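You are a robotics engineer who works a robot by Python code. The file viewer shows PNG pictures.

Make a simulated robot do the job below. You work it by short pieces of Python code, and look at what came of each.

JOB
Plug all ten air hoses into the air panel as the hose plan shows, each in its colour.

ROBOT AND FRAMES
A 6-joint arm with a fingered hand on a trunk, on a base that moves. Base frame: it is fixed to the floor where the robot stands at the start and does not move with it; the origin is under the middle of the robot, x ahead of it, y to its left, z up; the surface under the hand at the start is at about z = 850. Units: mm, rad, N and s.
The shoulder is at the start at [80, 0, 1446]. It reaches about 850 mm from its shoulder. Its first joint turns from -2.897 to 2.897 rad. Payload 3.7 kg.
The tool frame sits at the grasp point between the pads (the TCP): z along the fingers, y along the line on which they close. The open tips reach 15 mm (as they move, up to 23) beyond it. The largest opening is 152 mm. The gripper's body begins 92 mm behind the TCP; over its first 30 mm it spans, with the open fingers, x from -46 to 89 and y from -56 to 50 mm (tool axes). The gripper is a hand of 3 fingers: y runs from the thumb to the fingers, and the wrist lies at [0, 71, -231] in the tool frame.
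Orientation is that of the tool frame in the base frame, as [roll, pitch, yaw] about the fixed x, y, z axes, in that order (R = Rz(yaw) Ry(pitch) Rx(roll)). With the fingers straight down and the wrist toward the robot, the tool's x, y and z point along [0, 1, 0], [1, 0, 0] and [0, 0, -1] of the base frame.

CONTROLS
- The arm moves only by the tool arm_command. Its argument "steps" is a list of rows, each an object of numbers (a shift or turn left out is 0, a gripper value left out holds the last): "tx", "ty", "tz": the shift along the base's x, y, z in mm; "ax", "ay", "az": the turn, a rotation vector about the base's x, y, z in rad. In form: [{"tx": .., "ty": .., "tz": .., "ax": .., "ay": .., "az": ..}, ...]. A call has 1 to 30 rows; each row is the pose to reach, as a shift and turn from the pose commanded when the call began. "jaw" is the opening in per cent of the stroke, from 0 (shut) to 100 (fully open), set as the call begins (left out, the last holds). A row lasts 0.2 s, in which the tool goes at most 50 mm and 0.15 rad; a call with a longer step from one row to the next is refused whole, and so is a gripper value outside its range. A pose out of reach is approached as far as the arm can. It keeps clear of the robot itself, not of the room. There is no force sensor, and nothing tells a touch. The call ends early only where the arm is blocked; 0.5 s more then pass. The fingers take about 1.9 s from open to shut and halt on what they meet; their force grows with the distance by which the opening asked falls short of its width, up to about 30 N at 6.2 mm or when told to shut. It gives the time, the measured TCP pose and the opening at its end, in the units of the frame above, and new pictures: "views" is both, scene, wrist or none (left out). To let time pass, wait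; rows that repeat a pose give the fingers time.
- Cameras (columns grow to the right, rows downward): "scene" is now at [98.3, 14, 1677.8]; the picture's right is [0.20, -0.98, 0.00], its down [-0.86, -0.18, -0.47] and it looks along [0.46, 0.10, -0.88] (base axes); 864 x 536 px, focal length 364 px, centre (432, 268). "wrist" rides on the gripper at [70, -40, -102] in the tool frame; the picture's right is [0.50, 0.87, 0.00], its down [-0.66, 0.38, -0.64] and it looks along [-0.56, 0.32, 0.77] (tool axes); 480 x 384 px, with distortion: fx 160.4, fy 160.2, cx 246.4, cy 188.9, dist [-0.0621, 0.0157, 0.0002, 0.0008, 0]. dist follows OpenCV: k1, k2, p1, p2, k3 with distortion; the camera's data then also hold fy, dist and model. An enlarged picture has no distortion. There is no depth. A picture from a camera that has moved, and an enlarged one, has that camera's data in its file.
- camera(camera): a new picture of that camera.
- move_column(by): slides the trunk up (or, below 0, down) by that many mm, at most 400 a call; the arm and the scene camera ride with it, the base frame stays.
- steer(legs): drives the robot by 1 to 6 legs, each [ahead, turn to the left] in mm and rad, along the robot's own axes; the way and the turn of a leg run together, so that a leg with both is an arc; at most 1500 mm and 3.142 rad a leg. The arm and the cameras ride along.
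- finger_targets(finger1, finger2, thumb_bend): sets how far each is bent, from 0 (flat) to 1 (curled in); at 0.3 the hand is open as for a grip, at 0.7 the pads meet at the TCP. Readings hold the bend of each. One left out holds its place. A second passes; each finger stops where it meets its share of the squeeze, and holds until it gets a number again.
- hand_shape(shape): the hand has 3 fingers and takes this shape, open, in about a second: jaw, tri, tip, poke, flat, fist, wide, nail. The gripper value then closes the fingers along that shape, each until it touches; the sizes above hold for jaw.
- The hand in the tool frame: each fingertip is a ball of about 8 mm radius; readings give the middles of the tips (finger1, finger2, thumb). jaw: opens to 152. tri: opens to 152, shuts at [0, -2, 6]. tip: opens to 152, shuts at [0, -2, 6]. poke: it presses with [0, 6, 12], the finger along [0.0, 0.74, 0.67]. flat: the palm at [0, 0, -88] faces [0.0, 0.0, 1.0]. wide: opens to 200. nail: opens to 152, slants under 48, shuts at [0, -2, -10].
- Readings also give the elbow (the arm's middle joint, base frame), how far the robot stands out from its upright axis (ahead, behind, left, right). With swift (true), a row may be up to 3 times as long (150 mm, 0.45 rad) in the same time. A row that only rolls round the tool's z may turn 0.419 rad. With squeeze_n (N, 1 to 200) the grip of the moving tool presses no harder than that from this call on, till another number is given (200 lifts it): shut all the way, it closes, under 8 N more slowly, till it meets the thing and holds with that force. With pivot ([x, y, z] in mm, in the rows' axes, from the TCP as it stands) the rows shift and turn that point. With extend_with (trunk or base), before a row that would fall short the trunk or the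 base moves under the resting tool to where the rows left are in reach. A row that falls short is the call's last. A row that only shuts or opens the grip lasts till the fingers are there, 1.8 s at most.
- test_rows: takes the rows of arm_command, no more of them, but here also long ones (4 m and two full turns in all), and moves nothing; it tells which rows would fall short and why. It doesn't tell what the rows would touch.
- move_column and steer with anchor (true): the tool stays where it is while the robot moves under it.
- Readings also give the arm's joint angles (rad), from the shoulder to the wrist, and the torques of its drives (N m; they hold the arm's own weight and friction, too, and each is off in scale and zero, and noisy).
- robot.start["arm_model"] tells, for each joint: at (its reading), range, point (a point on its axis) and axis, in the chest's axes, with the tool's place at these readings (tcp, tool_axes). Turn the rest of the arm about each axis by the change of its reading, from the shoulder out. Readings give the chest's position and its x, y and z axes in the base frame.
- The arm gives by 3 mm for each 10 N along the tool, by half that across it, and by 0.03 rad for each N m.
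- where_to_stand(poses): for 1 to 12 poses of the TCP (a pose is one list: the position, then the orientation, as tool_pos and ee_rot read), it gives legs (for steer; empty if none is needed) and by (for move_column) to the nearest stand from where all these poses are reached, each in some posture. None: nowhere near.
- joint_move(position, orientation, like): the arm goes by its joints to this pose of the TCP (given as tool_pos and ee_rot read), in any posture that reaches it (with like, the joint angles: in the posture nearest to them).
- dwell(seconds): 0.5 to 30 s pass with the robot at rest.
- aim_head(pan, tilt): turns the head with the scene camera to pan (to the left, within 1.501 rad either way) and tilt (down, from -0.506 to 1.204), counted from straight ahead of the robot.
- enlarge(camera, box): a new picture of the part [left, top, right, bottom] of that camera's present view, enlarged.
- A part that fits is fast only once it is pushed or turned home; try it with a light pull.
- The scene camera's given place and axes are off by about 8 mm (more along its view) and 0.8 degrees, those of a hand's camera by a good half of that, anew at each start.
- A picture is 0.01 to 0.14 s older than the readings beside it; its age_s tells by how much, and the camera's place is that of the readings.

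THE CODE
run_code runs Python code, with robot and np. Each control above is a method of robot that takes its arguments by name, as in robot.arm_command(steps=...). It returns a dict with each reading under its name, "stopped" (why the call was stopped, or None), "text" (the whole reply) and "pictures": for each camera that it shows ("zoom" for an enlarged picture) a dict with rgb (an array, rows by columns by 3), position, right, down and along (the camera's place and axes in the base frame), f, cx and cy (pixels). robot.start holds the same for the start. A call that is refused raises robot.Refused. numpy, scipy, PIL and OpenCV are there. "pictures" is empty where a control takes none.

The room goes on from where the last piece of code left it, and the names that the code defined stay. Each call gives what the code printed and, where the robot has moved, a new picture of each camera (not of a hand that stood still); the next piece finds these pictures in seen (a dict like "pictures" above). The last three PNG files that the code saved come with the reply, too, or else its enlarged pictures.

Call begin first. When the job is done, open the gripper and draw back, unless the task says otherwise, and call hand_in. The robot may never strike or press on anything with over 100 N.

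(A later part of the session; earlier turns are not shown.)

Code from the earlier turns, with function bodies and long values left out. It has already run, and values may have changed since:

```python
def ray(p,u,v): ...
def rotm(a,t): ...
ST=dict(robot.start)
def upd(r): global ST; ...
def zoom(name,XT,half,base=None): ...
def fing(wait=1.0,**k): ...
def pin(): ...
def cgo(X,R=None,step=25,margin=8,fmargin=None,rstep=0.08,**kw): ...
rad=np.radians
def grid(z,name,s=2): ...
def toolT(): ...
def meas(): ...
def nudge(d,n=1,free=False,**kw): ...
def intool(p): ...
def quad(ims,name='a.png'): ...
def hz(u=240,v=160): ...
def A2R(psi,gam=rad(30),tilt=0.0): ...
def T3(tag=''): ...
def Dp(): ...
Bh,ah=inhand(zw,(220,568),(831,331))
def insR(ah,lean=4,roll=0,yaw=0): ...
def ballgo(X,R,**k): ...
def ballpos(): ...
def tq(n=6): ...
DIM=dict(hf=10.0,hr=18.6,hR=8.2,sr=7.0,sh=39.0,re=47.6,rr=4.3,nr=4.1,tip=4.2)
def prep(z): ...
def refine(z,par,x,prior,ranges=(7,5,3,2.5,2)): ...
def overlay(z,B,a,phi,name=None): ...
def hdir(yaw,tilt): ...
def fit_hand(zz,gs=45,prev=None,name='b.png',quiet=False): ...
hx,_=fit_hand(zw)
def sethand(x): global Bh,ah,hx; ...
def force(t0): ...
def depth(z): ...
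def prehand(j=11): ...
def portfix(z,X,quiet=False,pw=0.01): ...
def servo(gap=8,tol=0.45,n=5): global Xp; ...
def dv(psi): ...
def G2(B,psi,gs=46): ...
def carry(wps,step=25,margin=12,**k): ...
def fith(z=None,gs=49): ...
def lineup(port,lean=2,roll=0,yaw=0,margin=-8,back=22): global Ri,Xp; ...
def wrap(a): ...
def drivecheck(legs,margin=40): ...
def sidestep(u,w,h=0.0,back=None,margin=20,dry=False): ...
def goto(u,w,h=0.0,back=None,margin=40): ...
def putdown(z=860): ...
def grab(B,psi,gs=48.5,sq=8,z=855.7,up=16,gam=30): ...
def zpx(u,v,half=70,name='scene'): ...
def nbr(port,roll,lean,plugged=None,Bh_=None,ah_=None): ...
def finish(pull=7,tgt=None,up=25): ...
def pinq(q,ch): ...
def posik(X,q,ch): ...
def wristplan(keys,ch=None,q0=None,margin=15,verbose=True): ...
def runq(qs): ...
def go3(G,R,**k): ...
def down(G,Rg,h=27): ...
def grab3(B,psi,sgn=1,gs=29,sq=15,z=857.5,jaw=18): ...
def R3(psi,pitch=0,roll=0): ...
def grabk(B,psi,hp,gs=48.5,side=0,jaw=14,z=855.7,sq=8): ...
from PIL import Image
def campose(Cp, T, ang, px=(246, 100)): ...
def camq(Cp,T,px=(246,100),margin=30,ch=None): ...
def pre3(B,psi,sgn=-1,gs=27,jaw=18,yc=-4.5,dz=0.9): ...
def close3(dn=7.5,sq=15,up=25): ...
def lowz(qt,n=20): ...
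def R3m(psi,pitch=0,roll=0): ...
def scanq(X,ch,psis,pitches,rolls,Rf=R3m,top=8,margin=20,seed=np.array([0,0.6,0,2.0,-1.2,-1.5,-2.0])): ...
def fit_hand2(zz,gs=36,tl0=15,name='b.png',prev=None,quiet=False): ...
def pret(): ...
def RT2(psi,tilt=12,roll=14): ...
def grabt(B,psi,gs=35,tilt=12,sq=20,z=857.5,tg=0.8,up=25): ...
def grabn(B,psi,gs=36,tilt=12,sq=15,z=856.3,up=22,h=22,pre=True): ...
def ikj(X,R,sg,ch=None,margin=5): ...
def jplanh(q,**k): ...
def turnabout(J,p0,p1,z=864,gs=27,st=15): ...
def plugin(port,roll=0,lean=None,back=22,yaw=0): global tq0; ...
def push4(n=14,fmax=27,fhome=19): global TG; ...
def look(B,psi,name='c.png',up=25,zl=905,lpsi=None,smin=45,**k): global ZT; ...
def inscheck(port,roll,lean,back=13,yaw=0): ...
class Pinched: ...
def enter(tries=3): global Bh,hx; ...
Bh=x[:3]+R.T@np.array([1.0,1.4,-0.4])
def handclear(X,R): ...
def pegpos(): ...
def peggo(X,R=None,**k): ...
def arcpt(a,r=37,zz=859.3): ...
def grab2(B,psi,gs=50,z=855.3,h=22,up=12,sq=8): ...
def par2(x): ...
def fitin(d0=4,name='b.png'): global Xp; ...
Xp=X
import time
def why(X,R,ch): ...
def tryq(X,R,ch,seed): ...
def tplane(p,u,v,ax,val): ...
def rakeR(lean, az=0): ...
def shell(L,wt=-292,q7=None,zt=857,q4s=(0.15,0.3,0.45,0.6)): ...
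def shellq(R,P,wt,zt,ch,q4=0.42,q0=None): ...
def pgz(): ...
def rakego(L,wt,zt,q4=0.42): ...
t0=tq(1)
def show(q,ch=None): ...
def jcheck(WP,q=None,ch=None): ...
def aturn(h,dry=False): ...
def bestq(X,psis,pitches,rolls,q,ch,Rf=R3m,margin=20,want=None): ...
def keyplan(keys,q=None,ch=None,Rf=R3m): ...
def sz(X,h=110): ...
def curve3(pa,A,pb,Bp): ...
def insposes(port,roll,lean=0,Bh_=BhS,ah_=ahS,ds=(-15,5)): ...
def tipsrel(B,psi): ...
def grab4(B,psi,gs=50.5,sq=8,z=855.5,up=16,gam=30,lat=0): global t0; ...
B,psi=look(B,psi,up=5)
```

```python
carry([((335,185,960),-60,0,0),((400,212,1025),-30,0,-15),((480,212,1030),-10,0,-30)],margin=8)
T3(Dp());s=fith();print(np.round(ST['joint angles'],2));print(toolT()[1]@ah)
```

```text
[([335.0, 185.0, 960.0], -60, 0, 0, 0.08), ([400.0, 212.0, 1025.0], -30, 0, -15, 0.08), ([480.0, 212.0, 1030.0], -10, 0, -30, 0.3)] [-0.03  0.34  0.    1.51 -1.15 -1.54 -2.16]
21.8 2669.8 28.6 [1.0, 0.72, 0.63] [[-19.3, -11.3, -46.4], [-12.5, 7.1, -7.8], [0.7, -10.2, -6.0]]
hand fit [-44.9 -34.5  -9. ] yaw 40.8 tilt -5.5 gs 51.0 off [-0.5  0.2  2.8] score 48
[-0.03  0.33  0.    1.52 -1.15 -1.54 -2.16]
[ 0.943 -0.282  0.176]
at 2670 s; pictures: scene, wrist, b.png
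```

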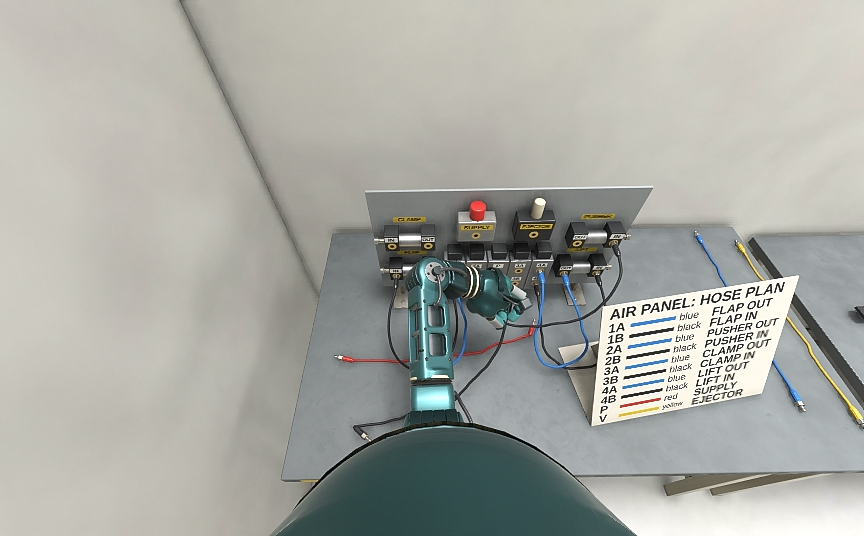

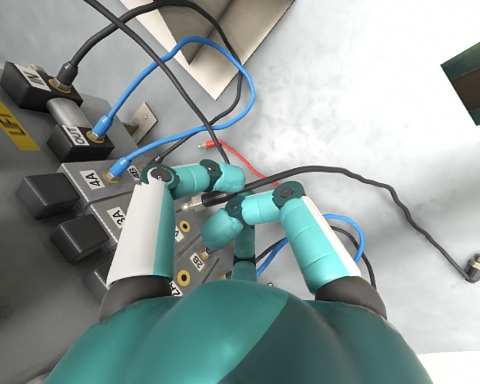

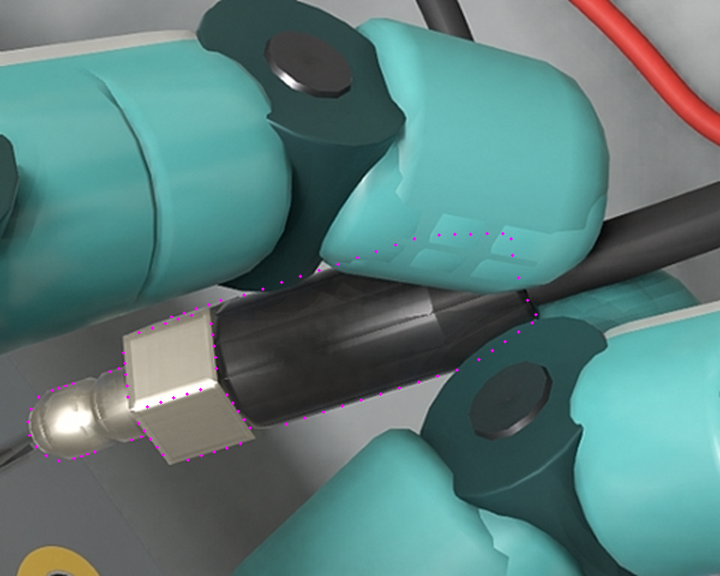

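```python
Ri=insR(ah,2,-35,0)
ballgo([592,195,1000],Ri,step=15,margin=3,fmargin=0);s=fith();Ri=insR(ah,2,-35,0)
ballgo([603,175,970],Ri,step=10,margin=0,fmargin=0)
lineup('3B',lean=2,roll=-35,back=14);tq0=tq(2);print(Xp,Dp(),toolT()[1]@ah)
ok=servo();print(ok)
```

```text
hand fit [-45.5 -35.5  -8.7] yaw 42.1 tilt -8.3 gs 52.1 off [-0.9 -0.3  6.2] score 30
ring [616.8 161.5 953.4] 19
hand fit [-42.  -27.    4.9] yaw 36.3 tilt 6.7 gs 45.6 off [0.7 0.4 6.9] score 16
ring [618.1 161.3 953.3] 39
[618.112 161.266 953.299] 19.8 [ 0.997 -0.047 -0.067]
servo err [ 1.8  1.  -0.5]
servo err [1.5 0.3 1.2]
servo err [1.3 0.3 0.1]
True
at 2678 s; pictures: scene, wrist, b.png
```

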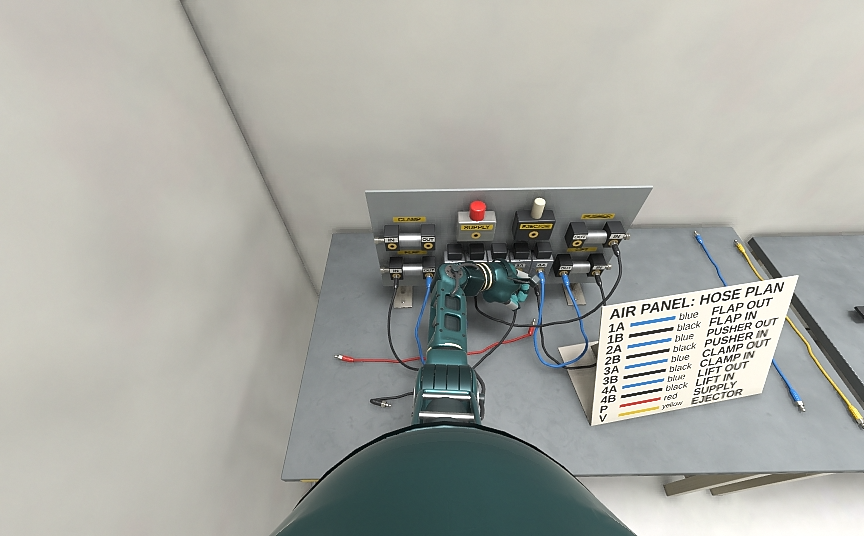

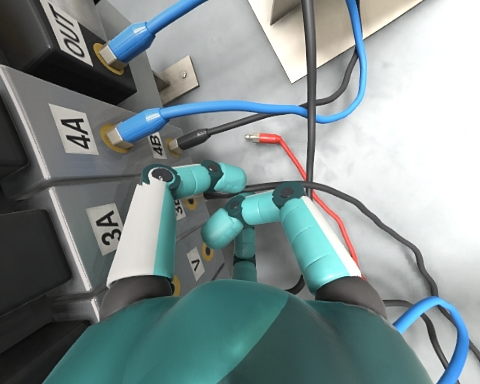

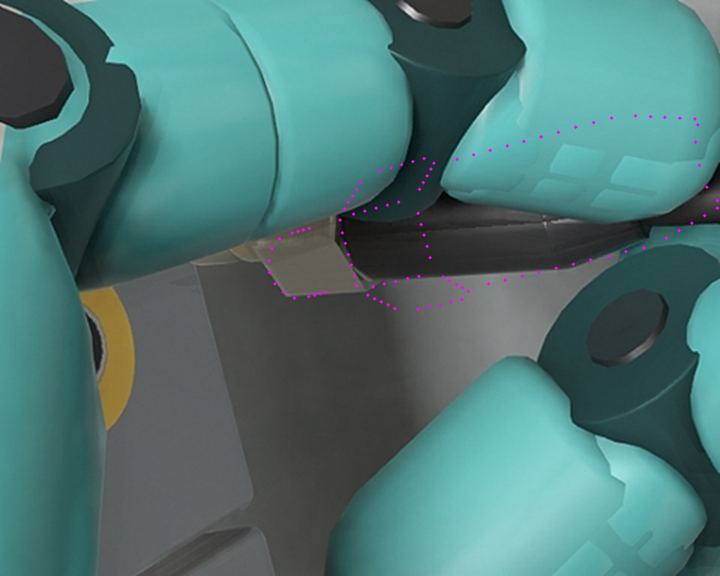

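```python
z0=hz(205,200);print(force(tq0).round(1));nudge([-8,0,0],3);print(force(tq0).round(1),Dp(),ST['fingertips'])
z=hz(212,188);grid(z,'c.png',1.5);grid(z0,'a.png',1.5)
for tl in (8,16,24):
    s=fit_hand2(z,gs=53,tl0=tl,name='b.png')
```

```text
[1.3 0.9 1.6]
[-3.5 -0.3 -0.5] 21.1 [[-19.3, -11.3, -46.4], [-13.8, 6.9, -8.2], [1.0, -8.1, -8.0]]
hand fit [-48.2 -33.8   4. ] yaw 38.5 tilt 3.4 gs 54.0 off [0.4 0.3 8.9] score 22
hand fit [-54.  -35.5  -3.5] yaw 35.9 tilt 8.7 gs 59.1 off [-0.3 -0.7 -4.3] score 23
hand fit [-58.2 -26.5  19.3] yaw 25.2 tilt 20.4 gs 63.8 off [ 2.3 -0.5  5.1] score 21
at 2679 s; pictures: scene, wrist, c.png, a.png, b.png
```

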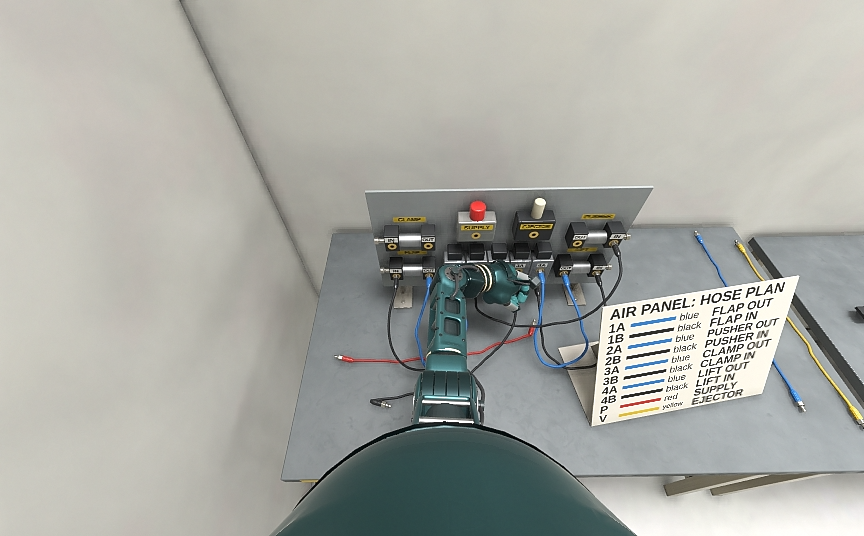

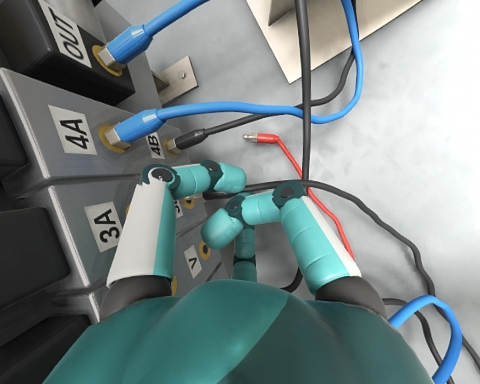

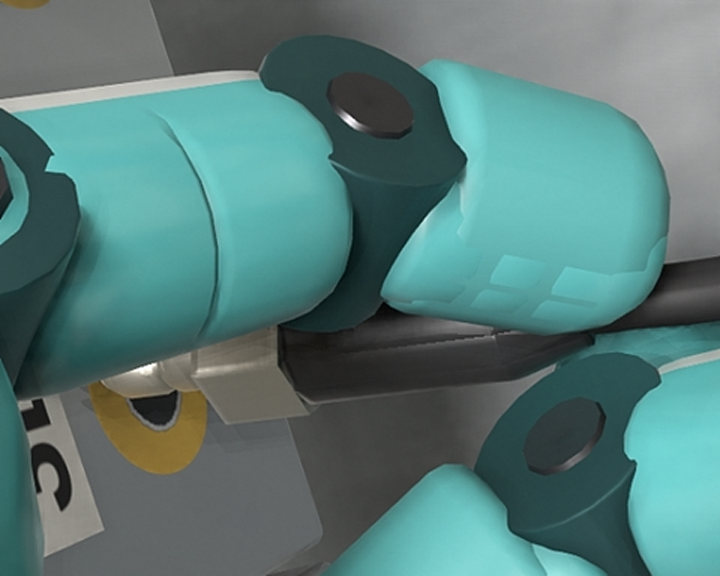

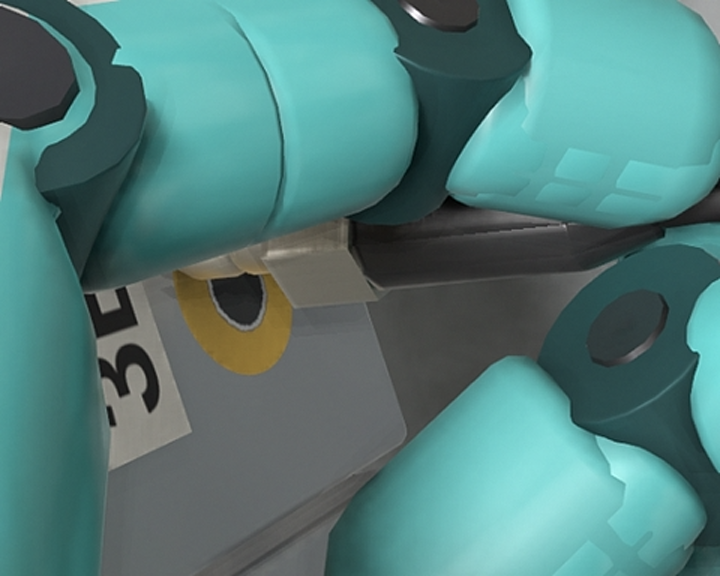

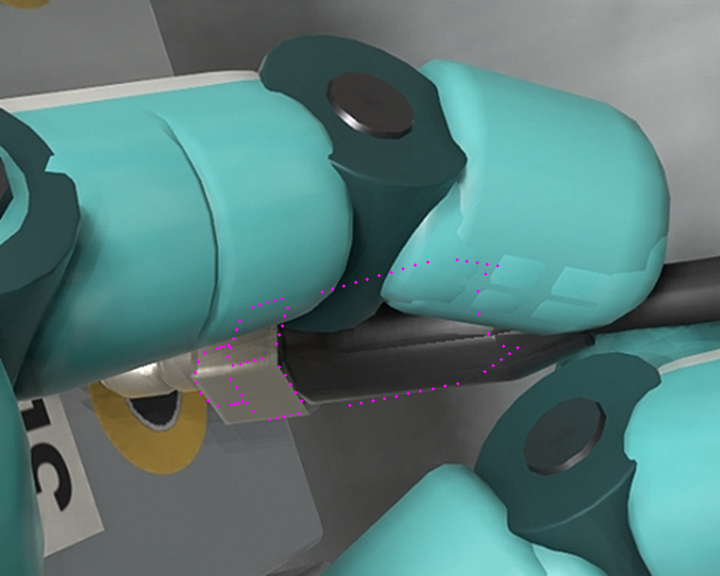

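```python
def fitwide(zz,yaws=(34,42,50),tilts=(-5,3,11,19),gs=52,offs=(3,7),name='b.png',ball=None):
    z=prep(intool(zz));t=np.array(ST['fingertips']);M=(t[1]+t[2])/2;res=[]
    for y in yaws:
      for tl in tilts:
        for of in offs:
            a=hdir(rad(y),rad(tl));B_=M+[0,0,of]+gs*a
            if ball is not None:
                o,dd=ray(z,*ball);B_=o+dd*((B_-o)@dd)
            for ph in (0.1,0.45,0.8):
                x,s=fit_hand(zz,prev=np.r_[B_,rad(y),rad(tl),ph],name=None,quiet=True);res.append((s,x))
    res.sort(key=lambda a:-a[0])
    for s,x in res[:5]: print(round(s),x[:3].round(1),np.degrees(x[3:5]).round(1),round(x[5],2),((x[:3]-M)@hdir(x[3],x[4])).round(1))
    return fit_hand(zz,prev=res[0][1],name=name)
t_=time.time();x,s=fitwide(z,ball=(128/1.5,368/1.5));print(time.time()-t_)
```

```text
30 [-41.7 -37.3   0. ] [46.3  3. ] 0.93 51.3
30 [-41.9 -37.1   0.3] [46.   3.4] 0.94 51.4
30 [-41.6 -37.3  -0.1] [46.4  2.9] 0.93 51.2
30 [-41.8 -37.2   0.2] [46.   3.4] 0.94 51.3
30 [-41.8 -37.2   0.2] [46.1  3.4] 0.94 51.3
hand fit [-41.9 -37.1   0.3] yaw 46.0 tilt 3.4 gs 51.4 off [0.1 0.3 5.3] score 30
38.247724771499634
at 2679 s; pictures: b.png
```

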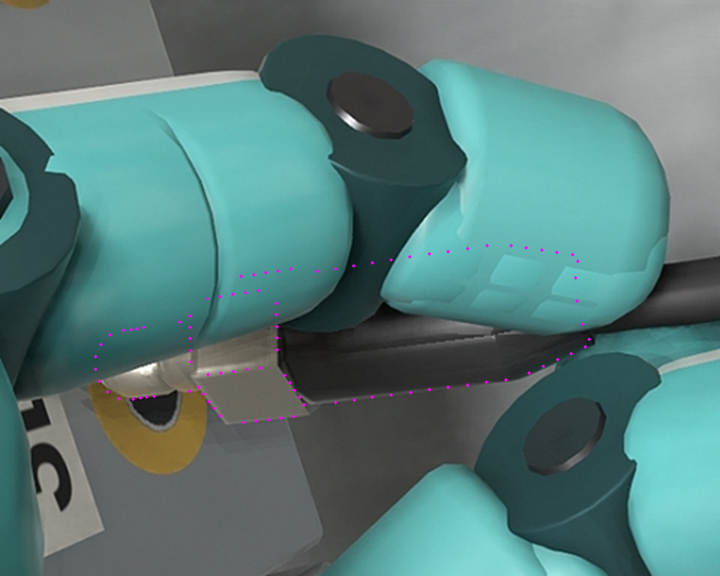

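```python
sethand(x);print((ballpos()-Xp).round(1),(toolT()[1]@ah).round(2))
Ri=insR(ah,4.5,-35,-4);print((Ri@ah).round(2))
with_=nbr('3B',-35,4.5);print(with_)
ballgo(Xp+[-10,0,0],Ri,step=4,margin=-8,fmargin=-25,free=False)
x,s=fit_hand(hz(212,188),prev=hx);sethand(x);tq0=tq(2)
ok=servo();print(ok);x,s=fit_hand(hz(212,188),prev=hx)
```

```text
[-11.6  -4.4   8.6] [ 0.99 -0.15  0.08]
[ 1.   -0.05  0.06]
(20.4, '4A', 20)
hand fit [-36.8 -39.1  -3.9] yaw 51.3 tilt -2.6 gs 48.8 off [ 0.1 -0.4  6.4] score 8
servo err [-0.8 -0.1 -5.8]
servo err [-0.9  0.8  0. ]
servo err [-0.8  0.8 -0.2]
servo err [ 0.1 -0.3  0.7]
servo err [ 0.2 -0.5  0.2]
True
hand fit [-51.6 -56.9   0.2] yaw 51.2 tilt 3.8 gs 72.6 off [0.1 0.2 3.5] score 1
at 2683 s; pictures: scene, wrist, b.png
```

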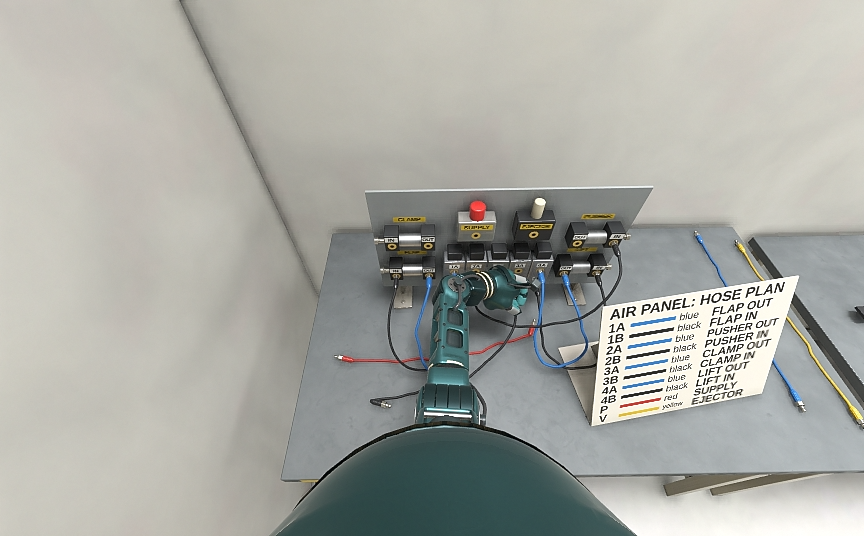

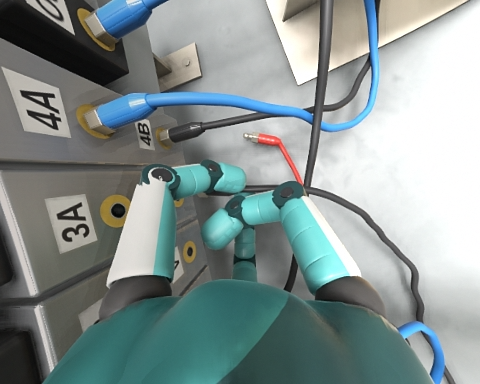

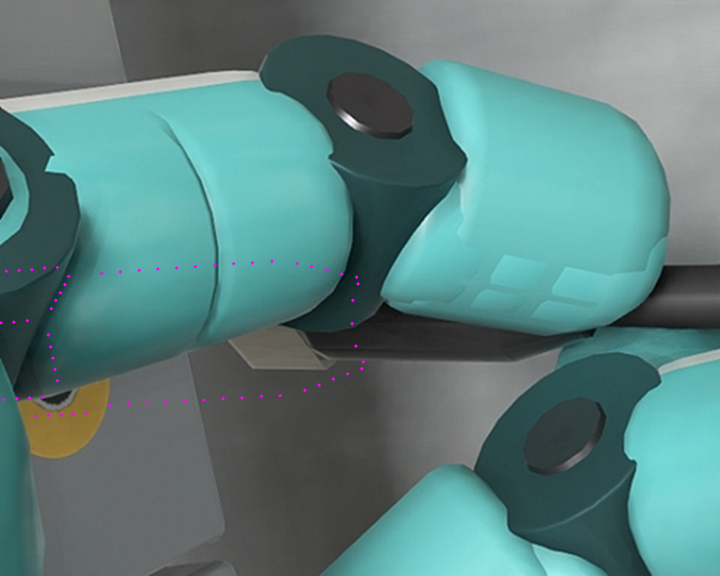

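```python
xg=np.array([-41.9,-37.1,0.3,rad(46),rad(3.4),0.94]);Tl=xg[:3]-47.7*hdir(xg[3],xg[4])
def fitpiv(zz,Tl,yaws=(46,52,58),tilts=(0,8,16),phs=(0.1,0.45,0.8),name='b.png',w=1.0):
    z=prep(intool(zz));res=[]
    def par(x): a=hdir(x[3],x[4]);return x[:3]+47.7*a,a,x[5],DIM
    for y in yaws:
      for tl in tilts:
        for ph in phs:
            x,s,wt=refine(z,par,np.r_[Tl,rad(y),rad(tl),ph],lambda x:(x[:3]-Tl)/w,(12,8,5,3,2));res.append((s,x))
    res.sort(key=lambda a:-a[0]);p,R=toolT()
    for s,x in res[:6]: B_,a,_,_=par(x);print(round(s),B_.round(1),np.degrees(x[3:5]).round(1),round(x[5],2),'world dir',(R@a).round(2),'ball-port',(p+R@B_-Xp).round(1))
    x=res[0][1];B_,a,ph,_=par(x);Image.fromarray(overlay(z,B_,a,ph)).resize((720,576)).save(name);return np.r_[B_,x[3:]],res[0][0]
zz=hz(212,188);x,s=fitpiv(zz,Tl);print(Dp(),ST['fingertips'])
zs=zoom('scene',Xp-[40,0,0],45);grid(zs,'c.png',1)
```

```text
17 [-40.2 -35.8   9.4] [45.9 13.7] -0.11 world dir [ 0.98 -0.15 -0.09] ball-port [ -6.7  -3.3 -13.8]
16 [-39.9 -35.9   9.1] [46.2 13.4] 0.94 world dir [ 0.99 -0.15 -0.08] ball-port [ -6.9  -3.3 -13.3]
16 [-40.  -35.9   9.1] [46.2 13.4] 0.93 world dir [ 0.99 -0.15 -0.08] ball-port [ -6.9  -3.3 -13.4]
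16 [-40.4 -35.9   9.7] [45.7 14.2] -0.18 world dir [ 0.98 -0.15 -0.1 ] ball-port [ -6.5  -3.4 -14. ]
15 [-40.  -35.9   9.2] [46.2 13.5] 0.92 world dir [ 0.99 -0.15 -0.09] ball-port [ -6.8  -3.4 -13.4]
10 [-37.6 -39.5   5.4] [51.3  9. ] 0.75 world dir [ 0.98 -0.18  0.03] ball-port [-6.5 -4.6 -7.8]
21.1 [[-19.3, -11.3, -46.4], [-13.8, 6.9, -8.2], [1.0, -8.1, -8.0]]
at 2683 s; pictures: b.png, c.png
```

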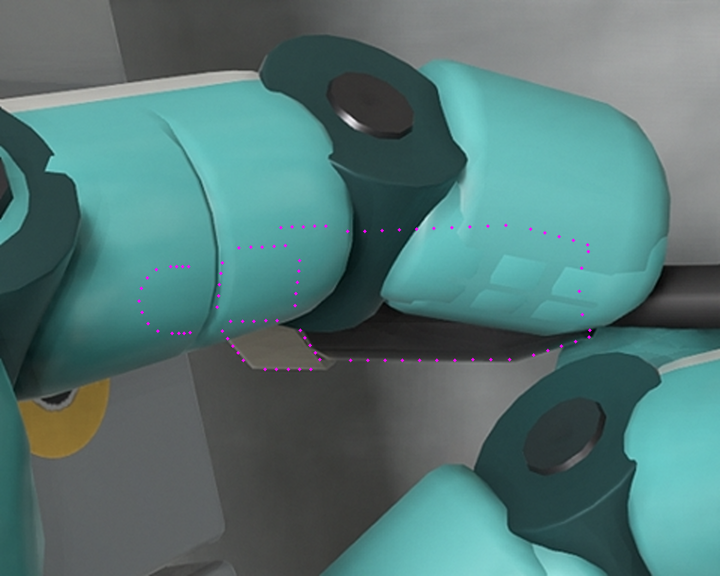

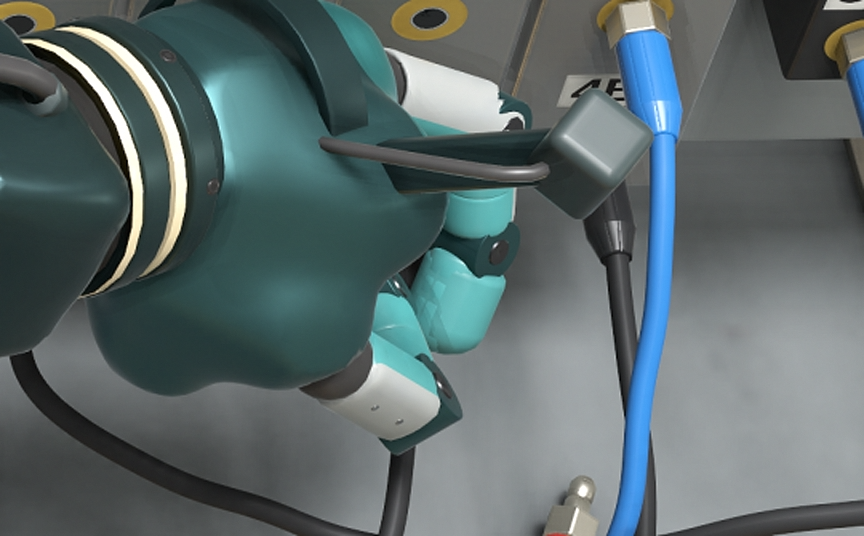

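```python
nudge([-6,3,22],4);x1,s=fitpiv(hz(212,188),Tl,yaws=(42,48),tilts=(-4,4,12),name='a.png')
X,R=pin();R2=rotm(np.array([0,0,1.]),rad(-16))@R;cgo(X+[0,8,0],R2,step=4,margin=-8,fmargin=-25,free=False,rstep=0.05)
x,s=fitpiv(hz(212,188),Tl,yaws=(36,42,48),tilts=(-4,4,12));print(Dp(),ST['fingertips'])
```

```text
16 [-40.  -37.1   8. ] [47.2 12.2] -0.19 world dir [ 0.99 -0.15 -0.06] ball-port [-12.1  -0.4  10.1]
16 [-39.8 -37.2   7.9] [47.3 11.9] -0.17 world dir [ 0.99 -0.15 -0.05] ball-port [-12.2  -0.4  10.3]
16 [-40.1 -36.7   8. ] [46.7 12. ] -0.05 world dir [ 0.99 -0.14 -0.06] ball-port [-12.3  -0.1   9.8]
16 [-39.9 -37.2   7.9] [47.3 12. ] 0.86 world dir [ 0.99 -0.15 -0.06] ball-port [-12.2  -0.4  10.2]
14 [-41.  -35.9   8.8] [45.2 13. ] 0.06 world dir [ 0.99 -0.13 -0.09] ball-port [-12.1   0.4   8.5]
9 [-10.6 -45.8 -23.4] [ 87.1 -26.4] -0.19 world dir [ 0.59 -0.23  0.77] ball-port [-30.5  -4.3  49.7]
28 [-42.4 -36.    3.9] [44.4  7.1] 0.88 world dir [ 0.94 -0.33 -0.01] ball-port [-14.9  -1.5  12.1]
28 [-42.3 -36.1   3.8] [44.6  7.1] -0.17 world dir [ 0.94 -0.34 -0.01] ball-port [-15.   -1.5  12.2]
28 [-42.4 -36.    3.9] [44.4  7.1] -0.16 world dir [ 0.94 -0.33 -0.01] ball-port [-14.9  -1.5  12.1]
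28 [-42.4 -36.    3.9] [44.4  7.1] 0.89 world dir [ 0.94 -0.33 -0.01] ball-port [-14.9  -1.4  12.1]
28 [-42.3 -36.    3.8] [44.4  7.1] 0.89 world dir [ 0.94 -0.33 -0.01] ball-port [-15.   -1.4  12.2]
28 [-42.3 -36.1   3.8] [44.5  7. ] 0.89 world dir [ 0.94 -0.33 -0.01] ball-port [-15.   -1.5  12.2]
21.1 [[-19.3, -11.3, -46.4], [-13.8, 6.9, -8.2], [1.0, -8.1, -8.0]]
at 2686 s; pictures: scene, wrist, a.png, b.png
```

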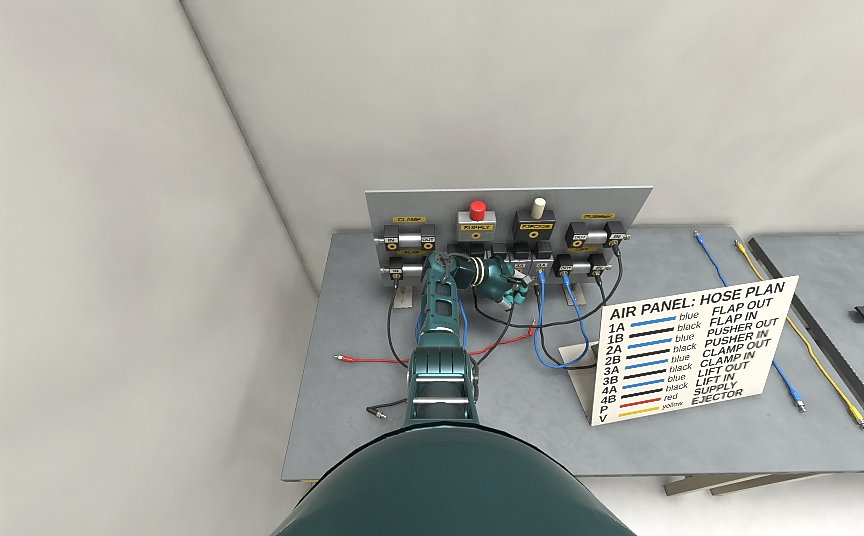

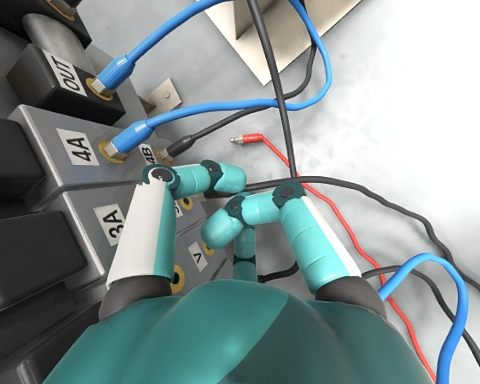

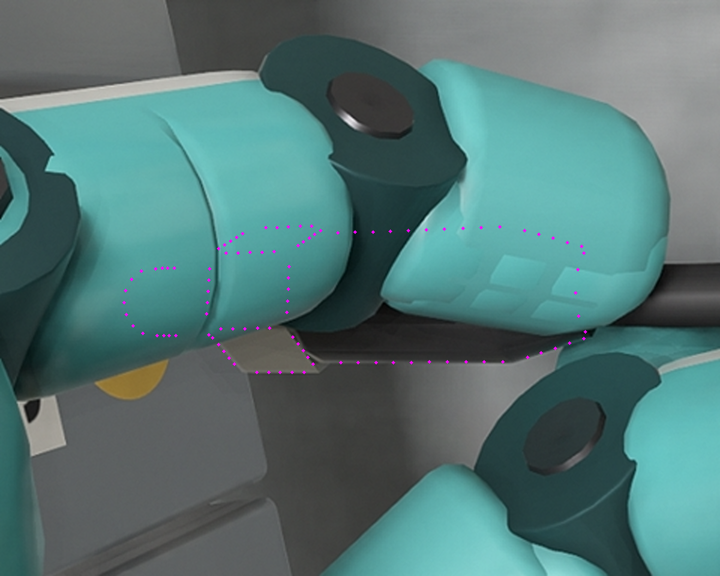

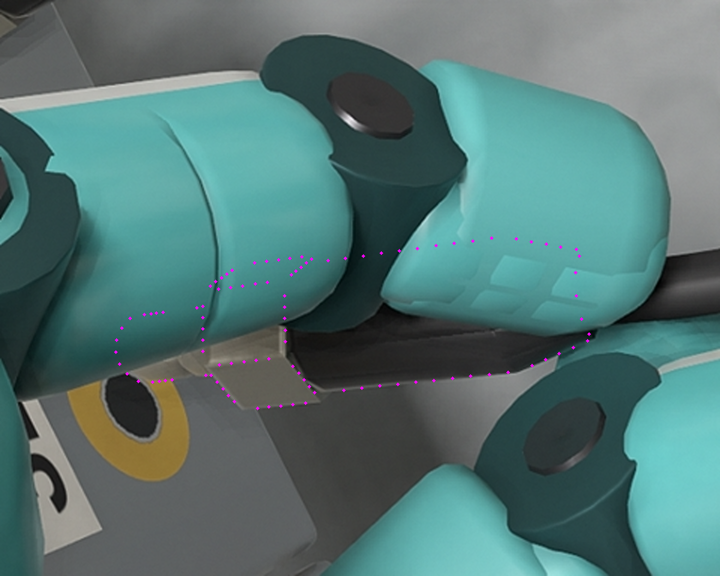

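```python
def fitp(zz,x0,name='b.png',w=0.7):
    z=prep(intool(zz));best=None
    def par(x): a=hdir(x[3],x[4]);return x[:3]+47.7*a,a,x[5],DIM
    for dy,dt in ((0,0),(2,3),(-2,-3),(0,6)):
        x,s,wt=refine(z,par,np.r_[Tl,x0[3]+rad(dy),x0[4]+rad(dt),x0[5]],lambda x:(x[:3]-Tl)/w,(10,7,5,3,2))
        if best is None or s>best[1]+0.5: best=(x,s)
    x=best[0];B_,a,ph,_=par(x)
    im=overlay(z,B_,a,ph)
    if name: Image.fromarray(im).resize((720,576)).save(name)
    return np.r_[B_,x[3:]],best[1],im
def state(pr=True):
    global Xp
    zz=hz(208,192);x,s,im=fitp(zz,hx);sethand(x);X=portfix(zz,Xp,True)
    if X is not None and np.linalg.norm(X-Xp)<4: Xp=X
    if pr: print('score',round(s),'in hand',np.degrees(x[3:5]).round(1),'dir',(toolT()[1]@ah).round(2),'ball-port',(ballpos()-Xp).round(1),'Xp',None if X is None else X.round(1),'D',Dp())
    return im,s
sethand(x);Xp=np.array([618.1,161.3,953.3]);ims=[state()[0]]
R2=rotm(np.array([0,0,1.]),rad(4))@toolT()[1]
ballgo(Xp+[-11,2,3],R2,step=4,margin=-8,fmargin=-25,free=False);ims.append(state()[0])
for i in range(2):
    e=Xp+[-8,1.2,0]-ballpos();nudge(e*[1,0.9,0.9]);ims.append(state()[0])
quad(ims)
```

```text
score 30 in hand [45.   6.4] dir [ 0.94 -0.33  0.  ] ball-port [-17.4  -2.2  15.8] Xp [618.9 162.2 953.1] D 21.1
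score 29 in hand [44.6  7.8] dir [ 0.96 -0.28 -0.02] ball-port [-11.7  -0.4   2.3] Xp [619.6 164.1 952.7] D 21.1
score 25 in hand [44.7  7.5] dir [ 0.96 -0.28 -0.02] ball-port [-8.5  1.7  0.5] Xp [619.7 163.6 952.8] D 21.1
score 28 in hand [44.1  8.5] dir [ 0.96 -0.28 -0.04] ball-port [-6.6  1.6 -2.2] Xp [618.6 163.1 953.8] D 21.1
at 2689 s; pictures: scene, wrist, b.png, a.png
```

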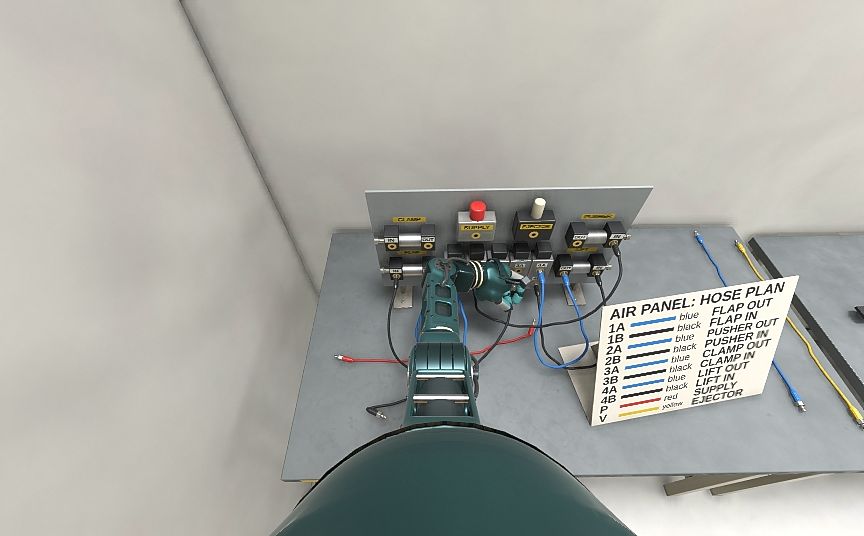

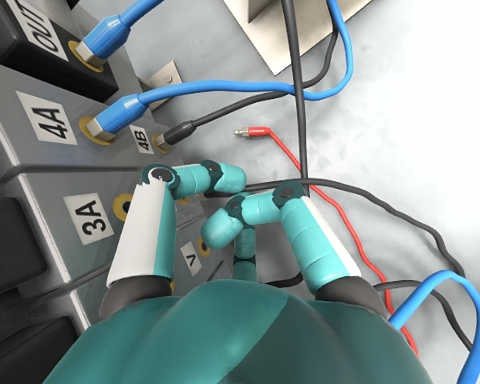

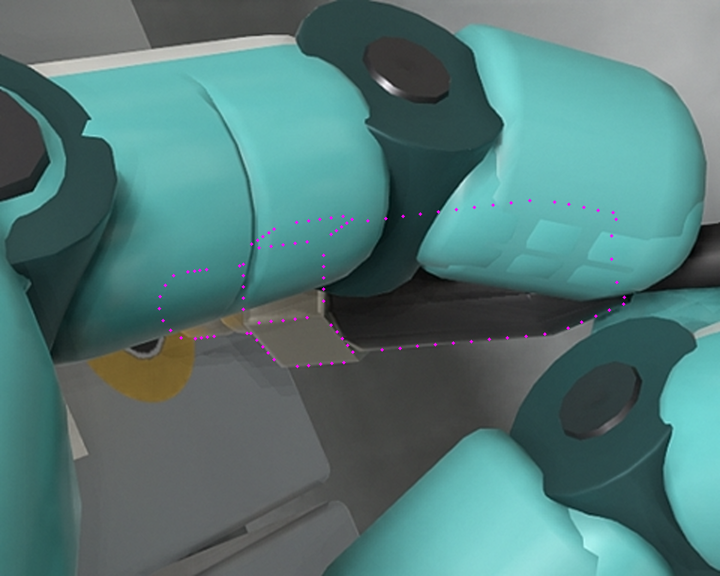

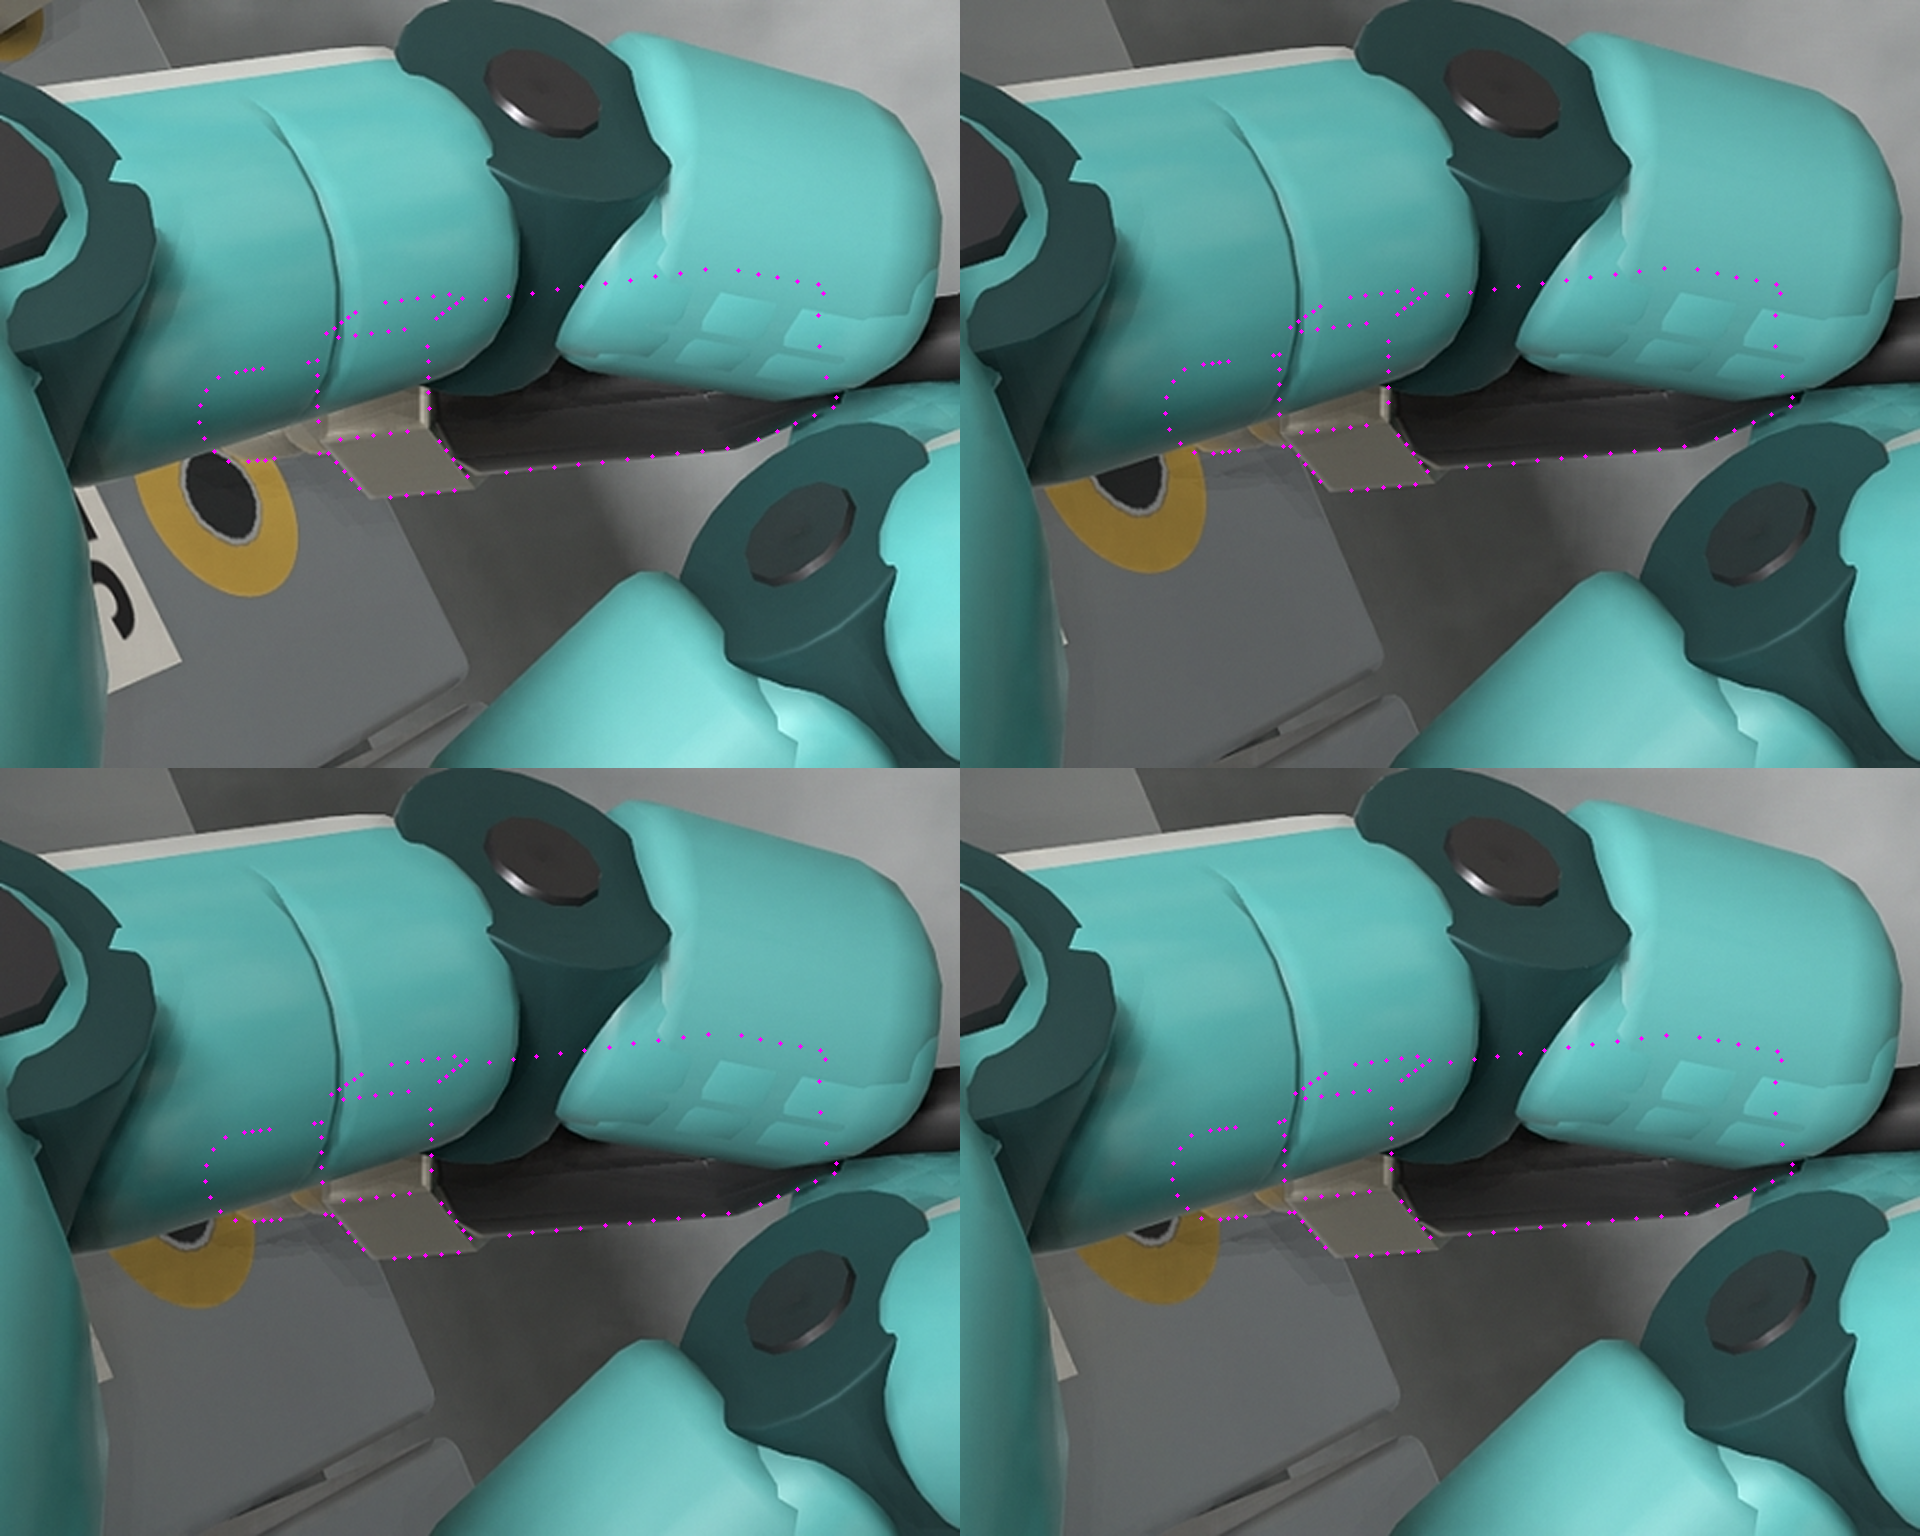

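```python
Xp=np.array([619.0,163.3,953.2]);xa=hx.copy();xa[3:5]=rad(44.5),rad(8.0);xa[:3]=Tl+47.7*hdir(*xa[3:5]);sethand(xa)
nudge(Xp+[-7.5,1.3,0]-ballpos());tq0=tq(2);ims=[];B0=Bh.copy();X0=Xp.copy()
for i in range(8):
    nudge([1.5,-0.27,0]);p,R=toolT();cmd=p+R@B0-X0;zz=hz(208,192);x,s,im=fitp(zz,hx);F=force(tq0);d=depth(zz)
    print(cmd.round(1),'F',F.round(1),'fit',np.degrees(x[3:5]).round(1),(x[:3]-B0).round(1),round(s),'depth',d,Dp());ims.append(zz['rgb'])
    if np.linalg.norm(F)>6 or np.linalg.norm(x[:3]-B0)>4.5: break
quad(ims[-4:])
```

```text
[-6.  1.  0.] F [ 0.6 -1.4 -0.7] fit [45.9  6.8] [ 2.1 -0.4 -0.8] 27 depth (array([-6. ,  1.5, -0.3]), 29) 21.1
[-4.5  0.8  0. ] F [ 0.6 -0.8 -0.7] fit [44.5  8.7] [0.8 0.2 0.9] 26 depth (array([-4.8,  2. ,  0. ]), 30) 21.1
[-3.   0.5  0. ] F [ 0.6 -0.  -0.2] fit [44.8 11.9] [1.2 0.  3.6] 17 depth (array([-3. ,  1.9,  0.1]), 31) 21.1
[-1.5  0.2  0. ] F [ 2.2 -0.4  0.4] fit [49.8  9. ] [ 5.1 -1.6  1.2] 16 depth (array([-2.4,  1.4,  0.4]), 31) 21.1
at 2693 s; pictures: scene, wrist, b.png, a.png
```

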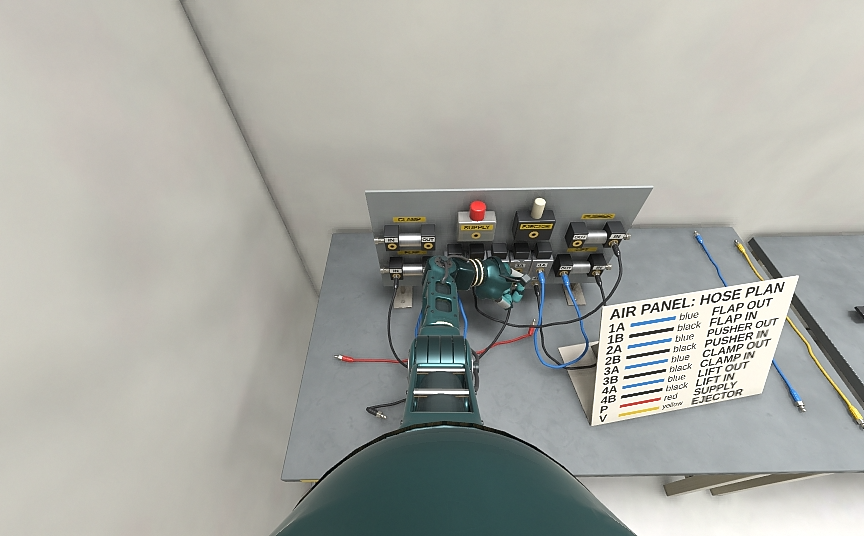

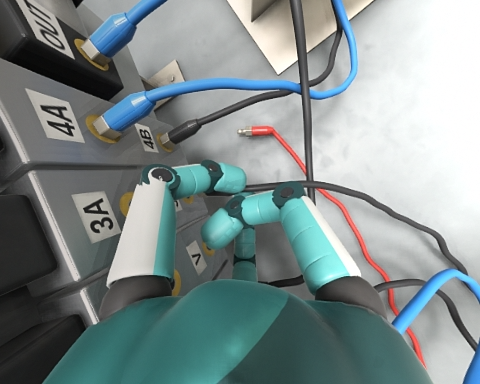

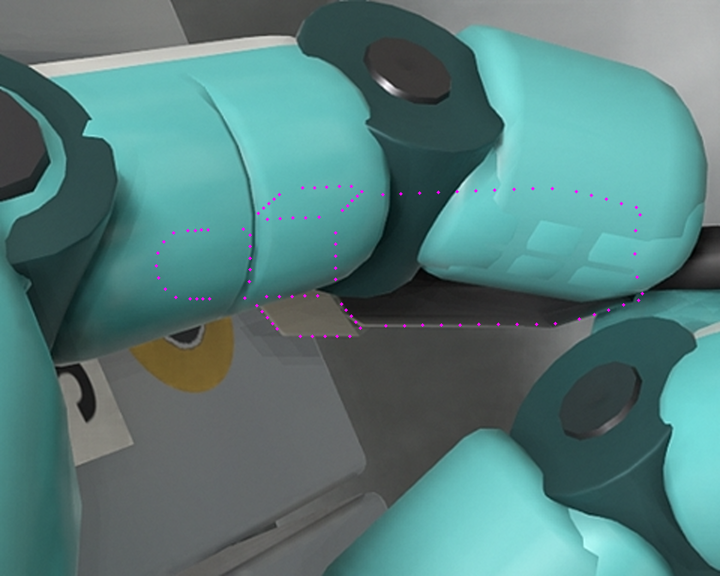

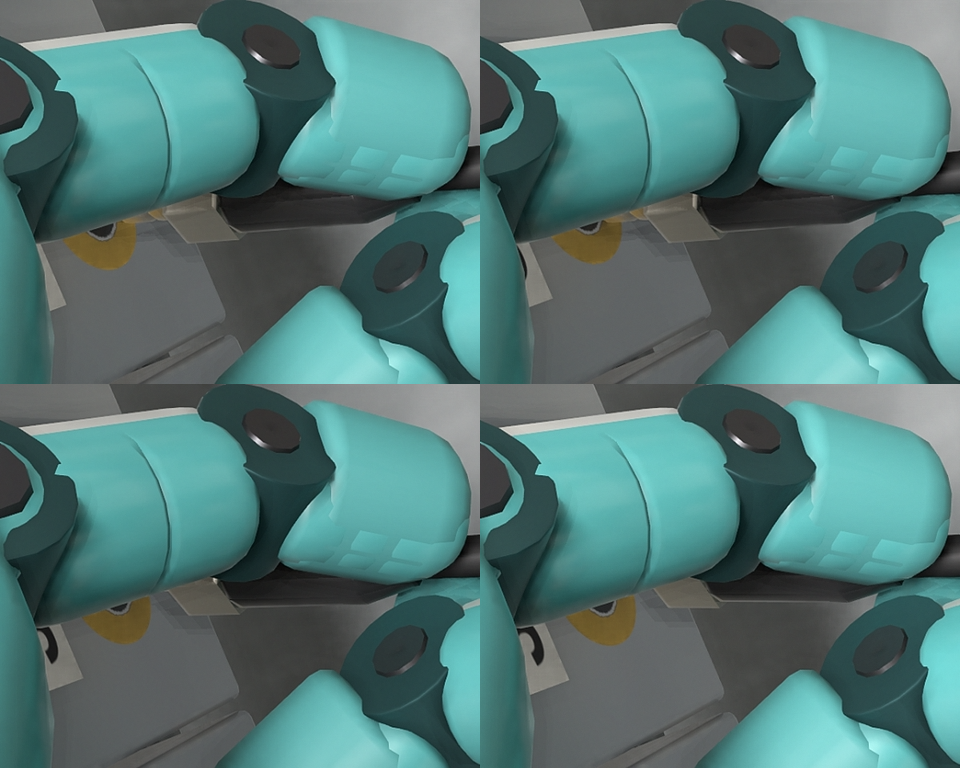

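```python
nudge([-14,4,4],3);nudge([-10,25,45],4)
carry([((480,212,1025),-20,0,-25),((400,205,1010),-40,0,-10),((345,180,950),-62,0,0),((328,165,890),-70,0,0)],margin=8)
T3(Dp());grid(hz(212,188),'c.png',1.5)
```

```text
[([480.0, 212.0, 1025.0], -20, 0, -25, 0.33), ([400.0, 205.0, 1010.0], -40, 0, -10, 0.09), ([345.0, 180.0, 950.0], -62, 0, 0, 0.07), ([328.0, 165.0, 890.0], -70, 0, 0, 0.21)] [ 0.43  0.13  0.    1.51 -0.69 -1.8  -1.41]
18.9 2700.0 28.0 [1.0, 0.73, 0.87] [[-19.3, -11.3, -46.4], [-11.2, 6.3, -9.0], [0.6, -8.5, -8.3]]
at 2700 s; pictures: scene, wrist, c.png
```

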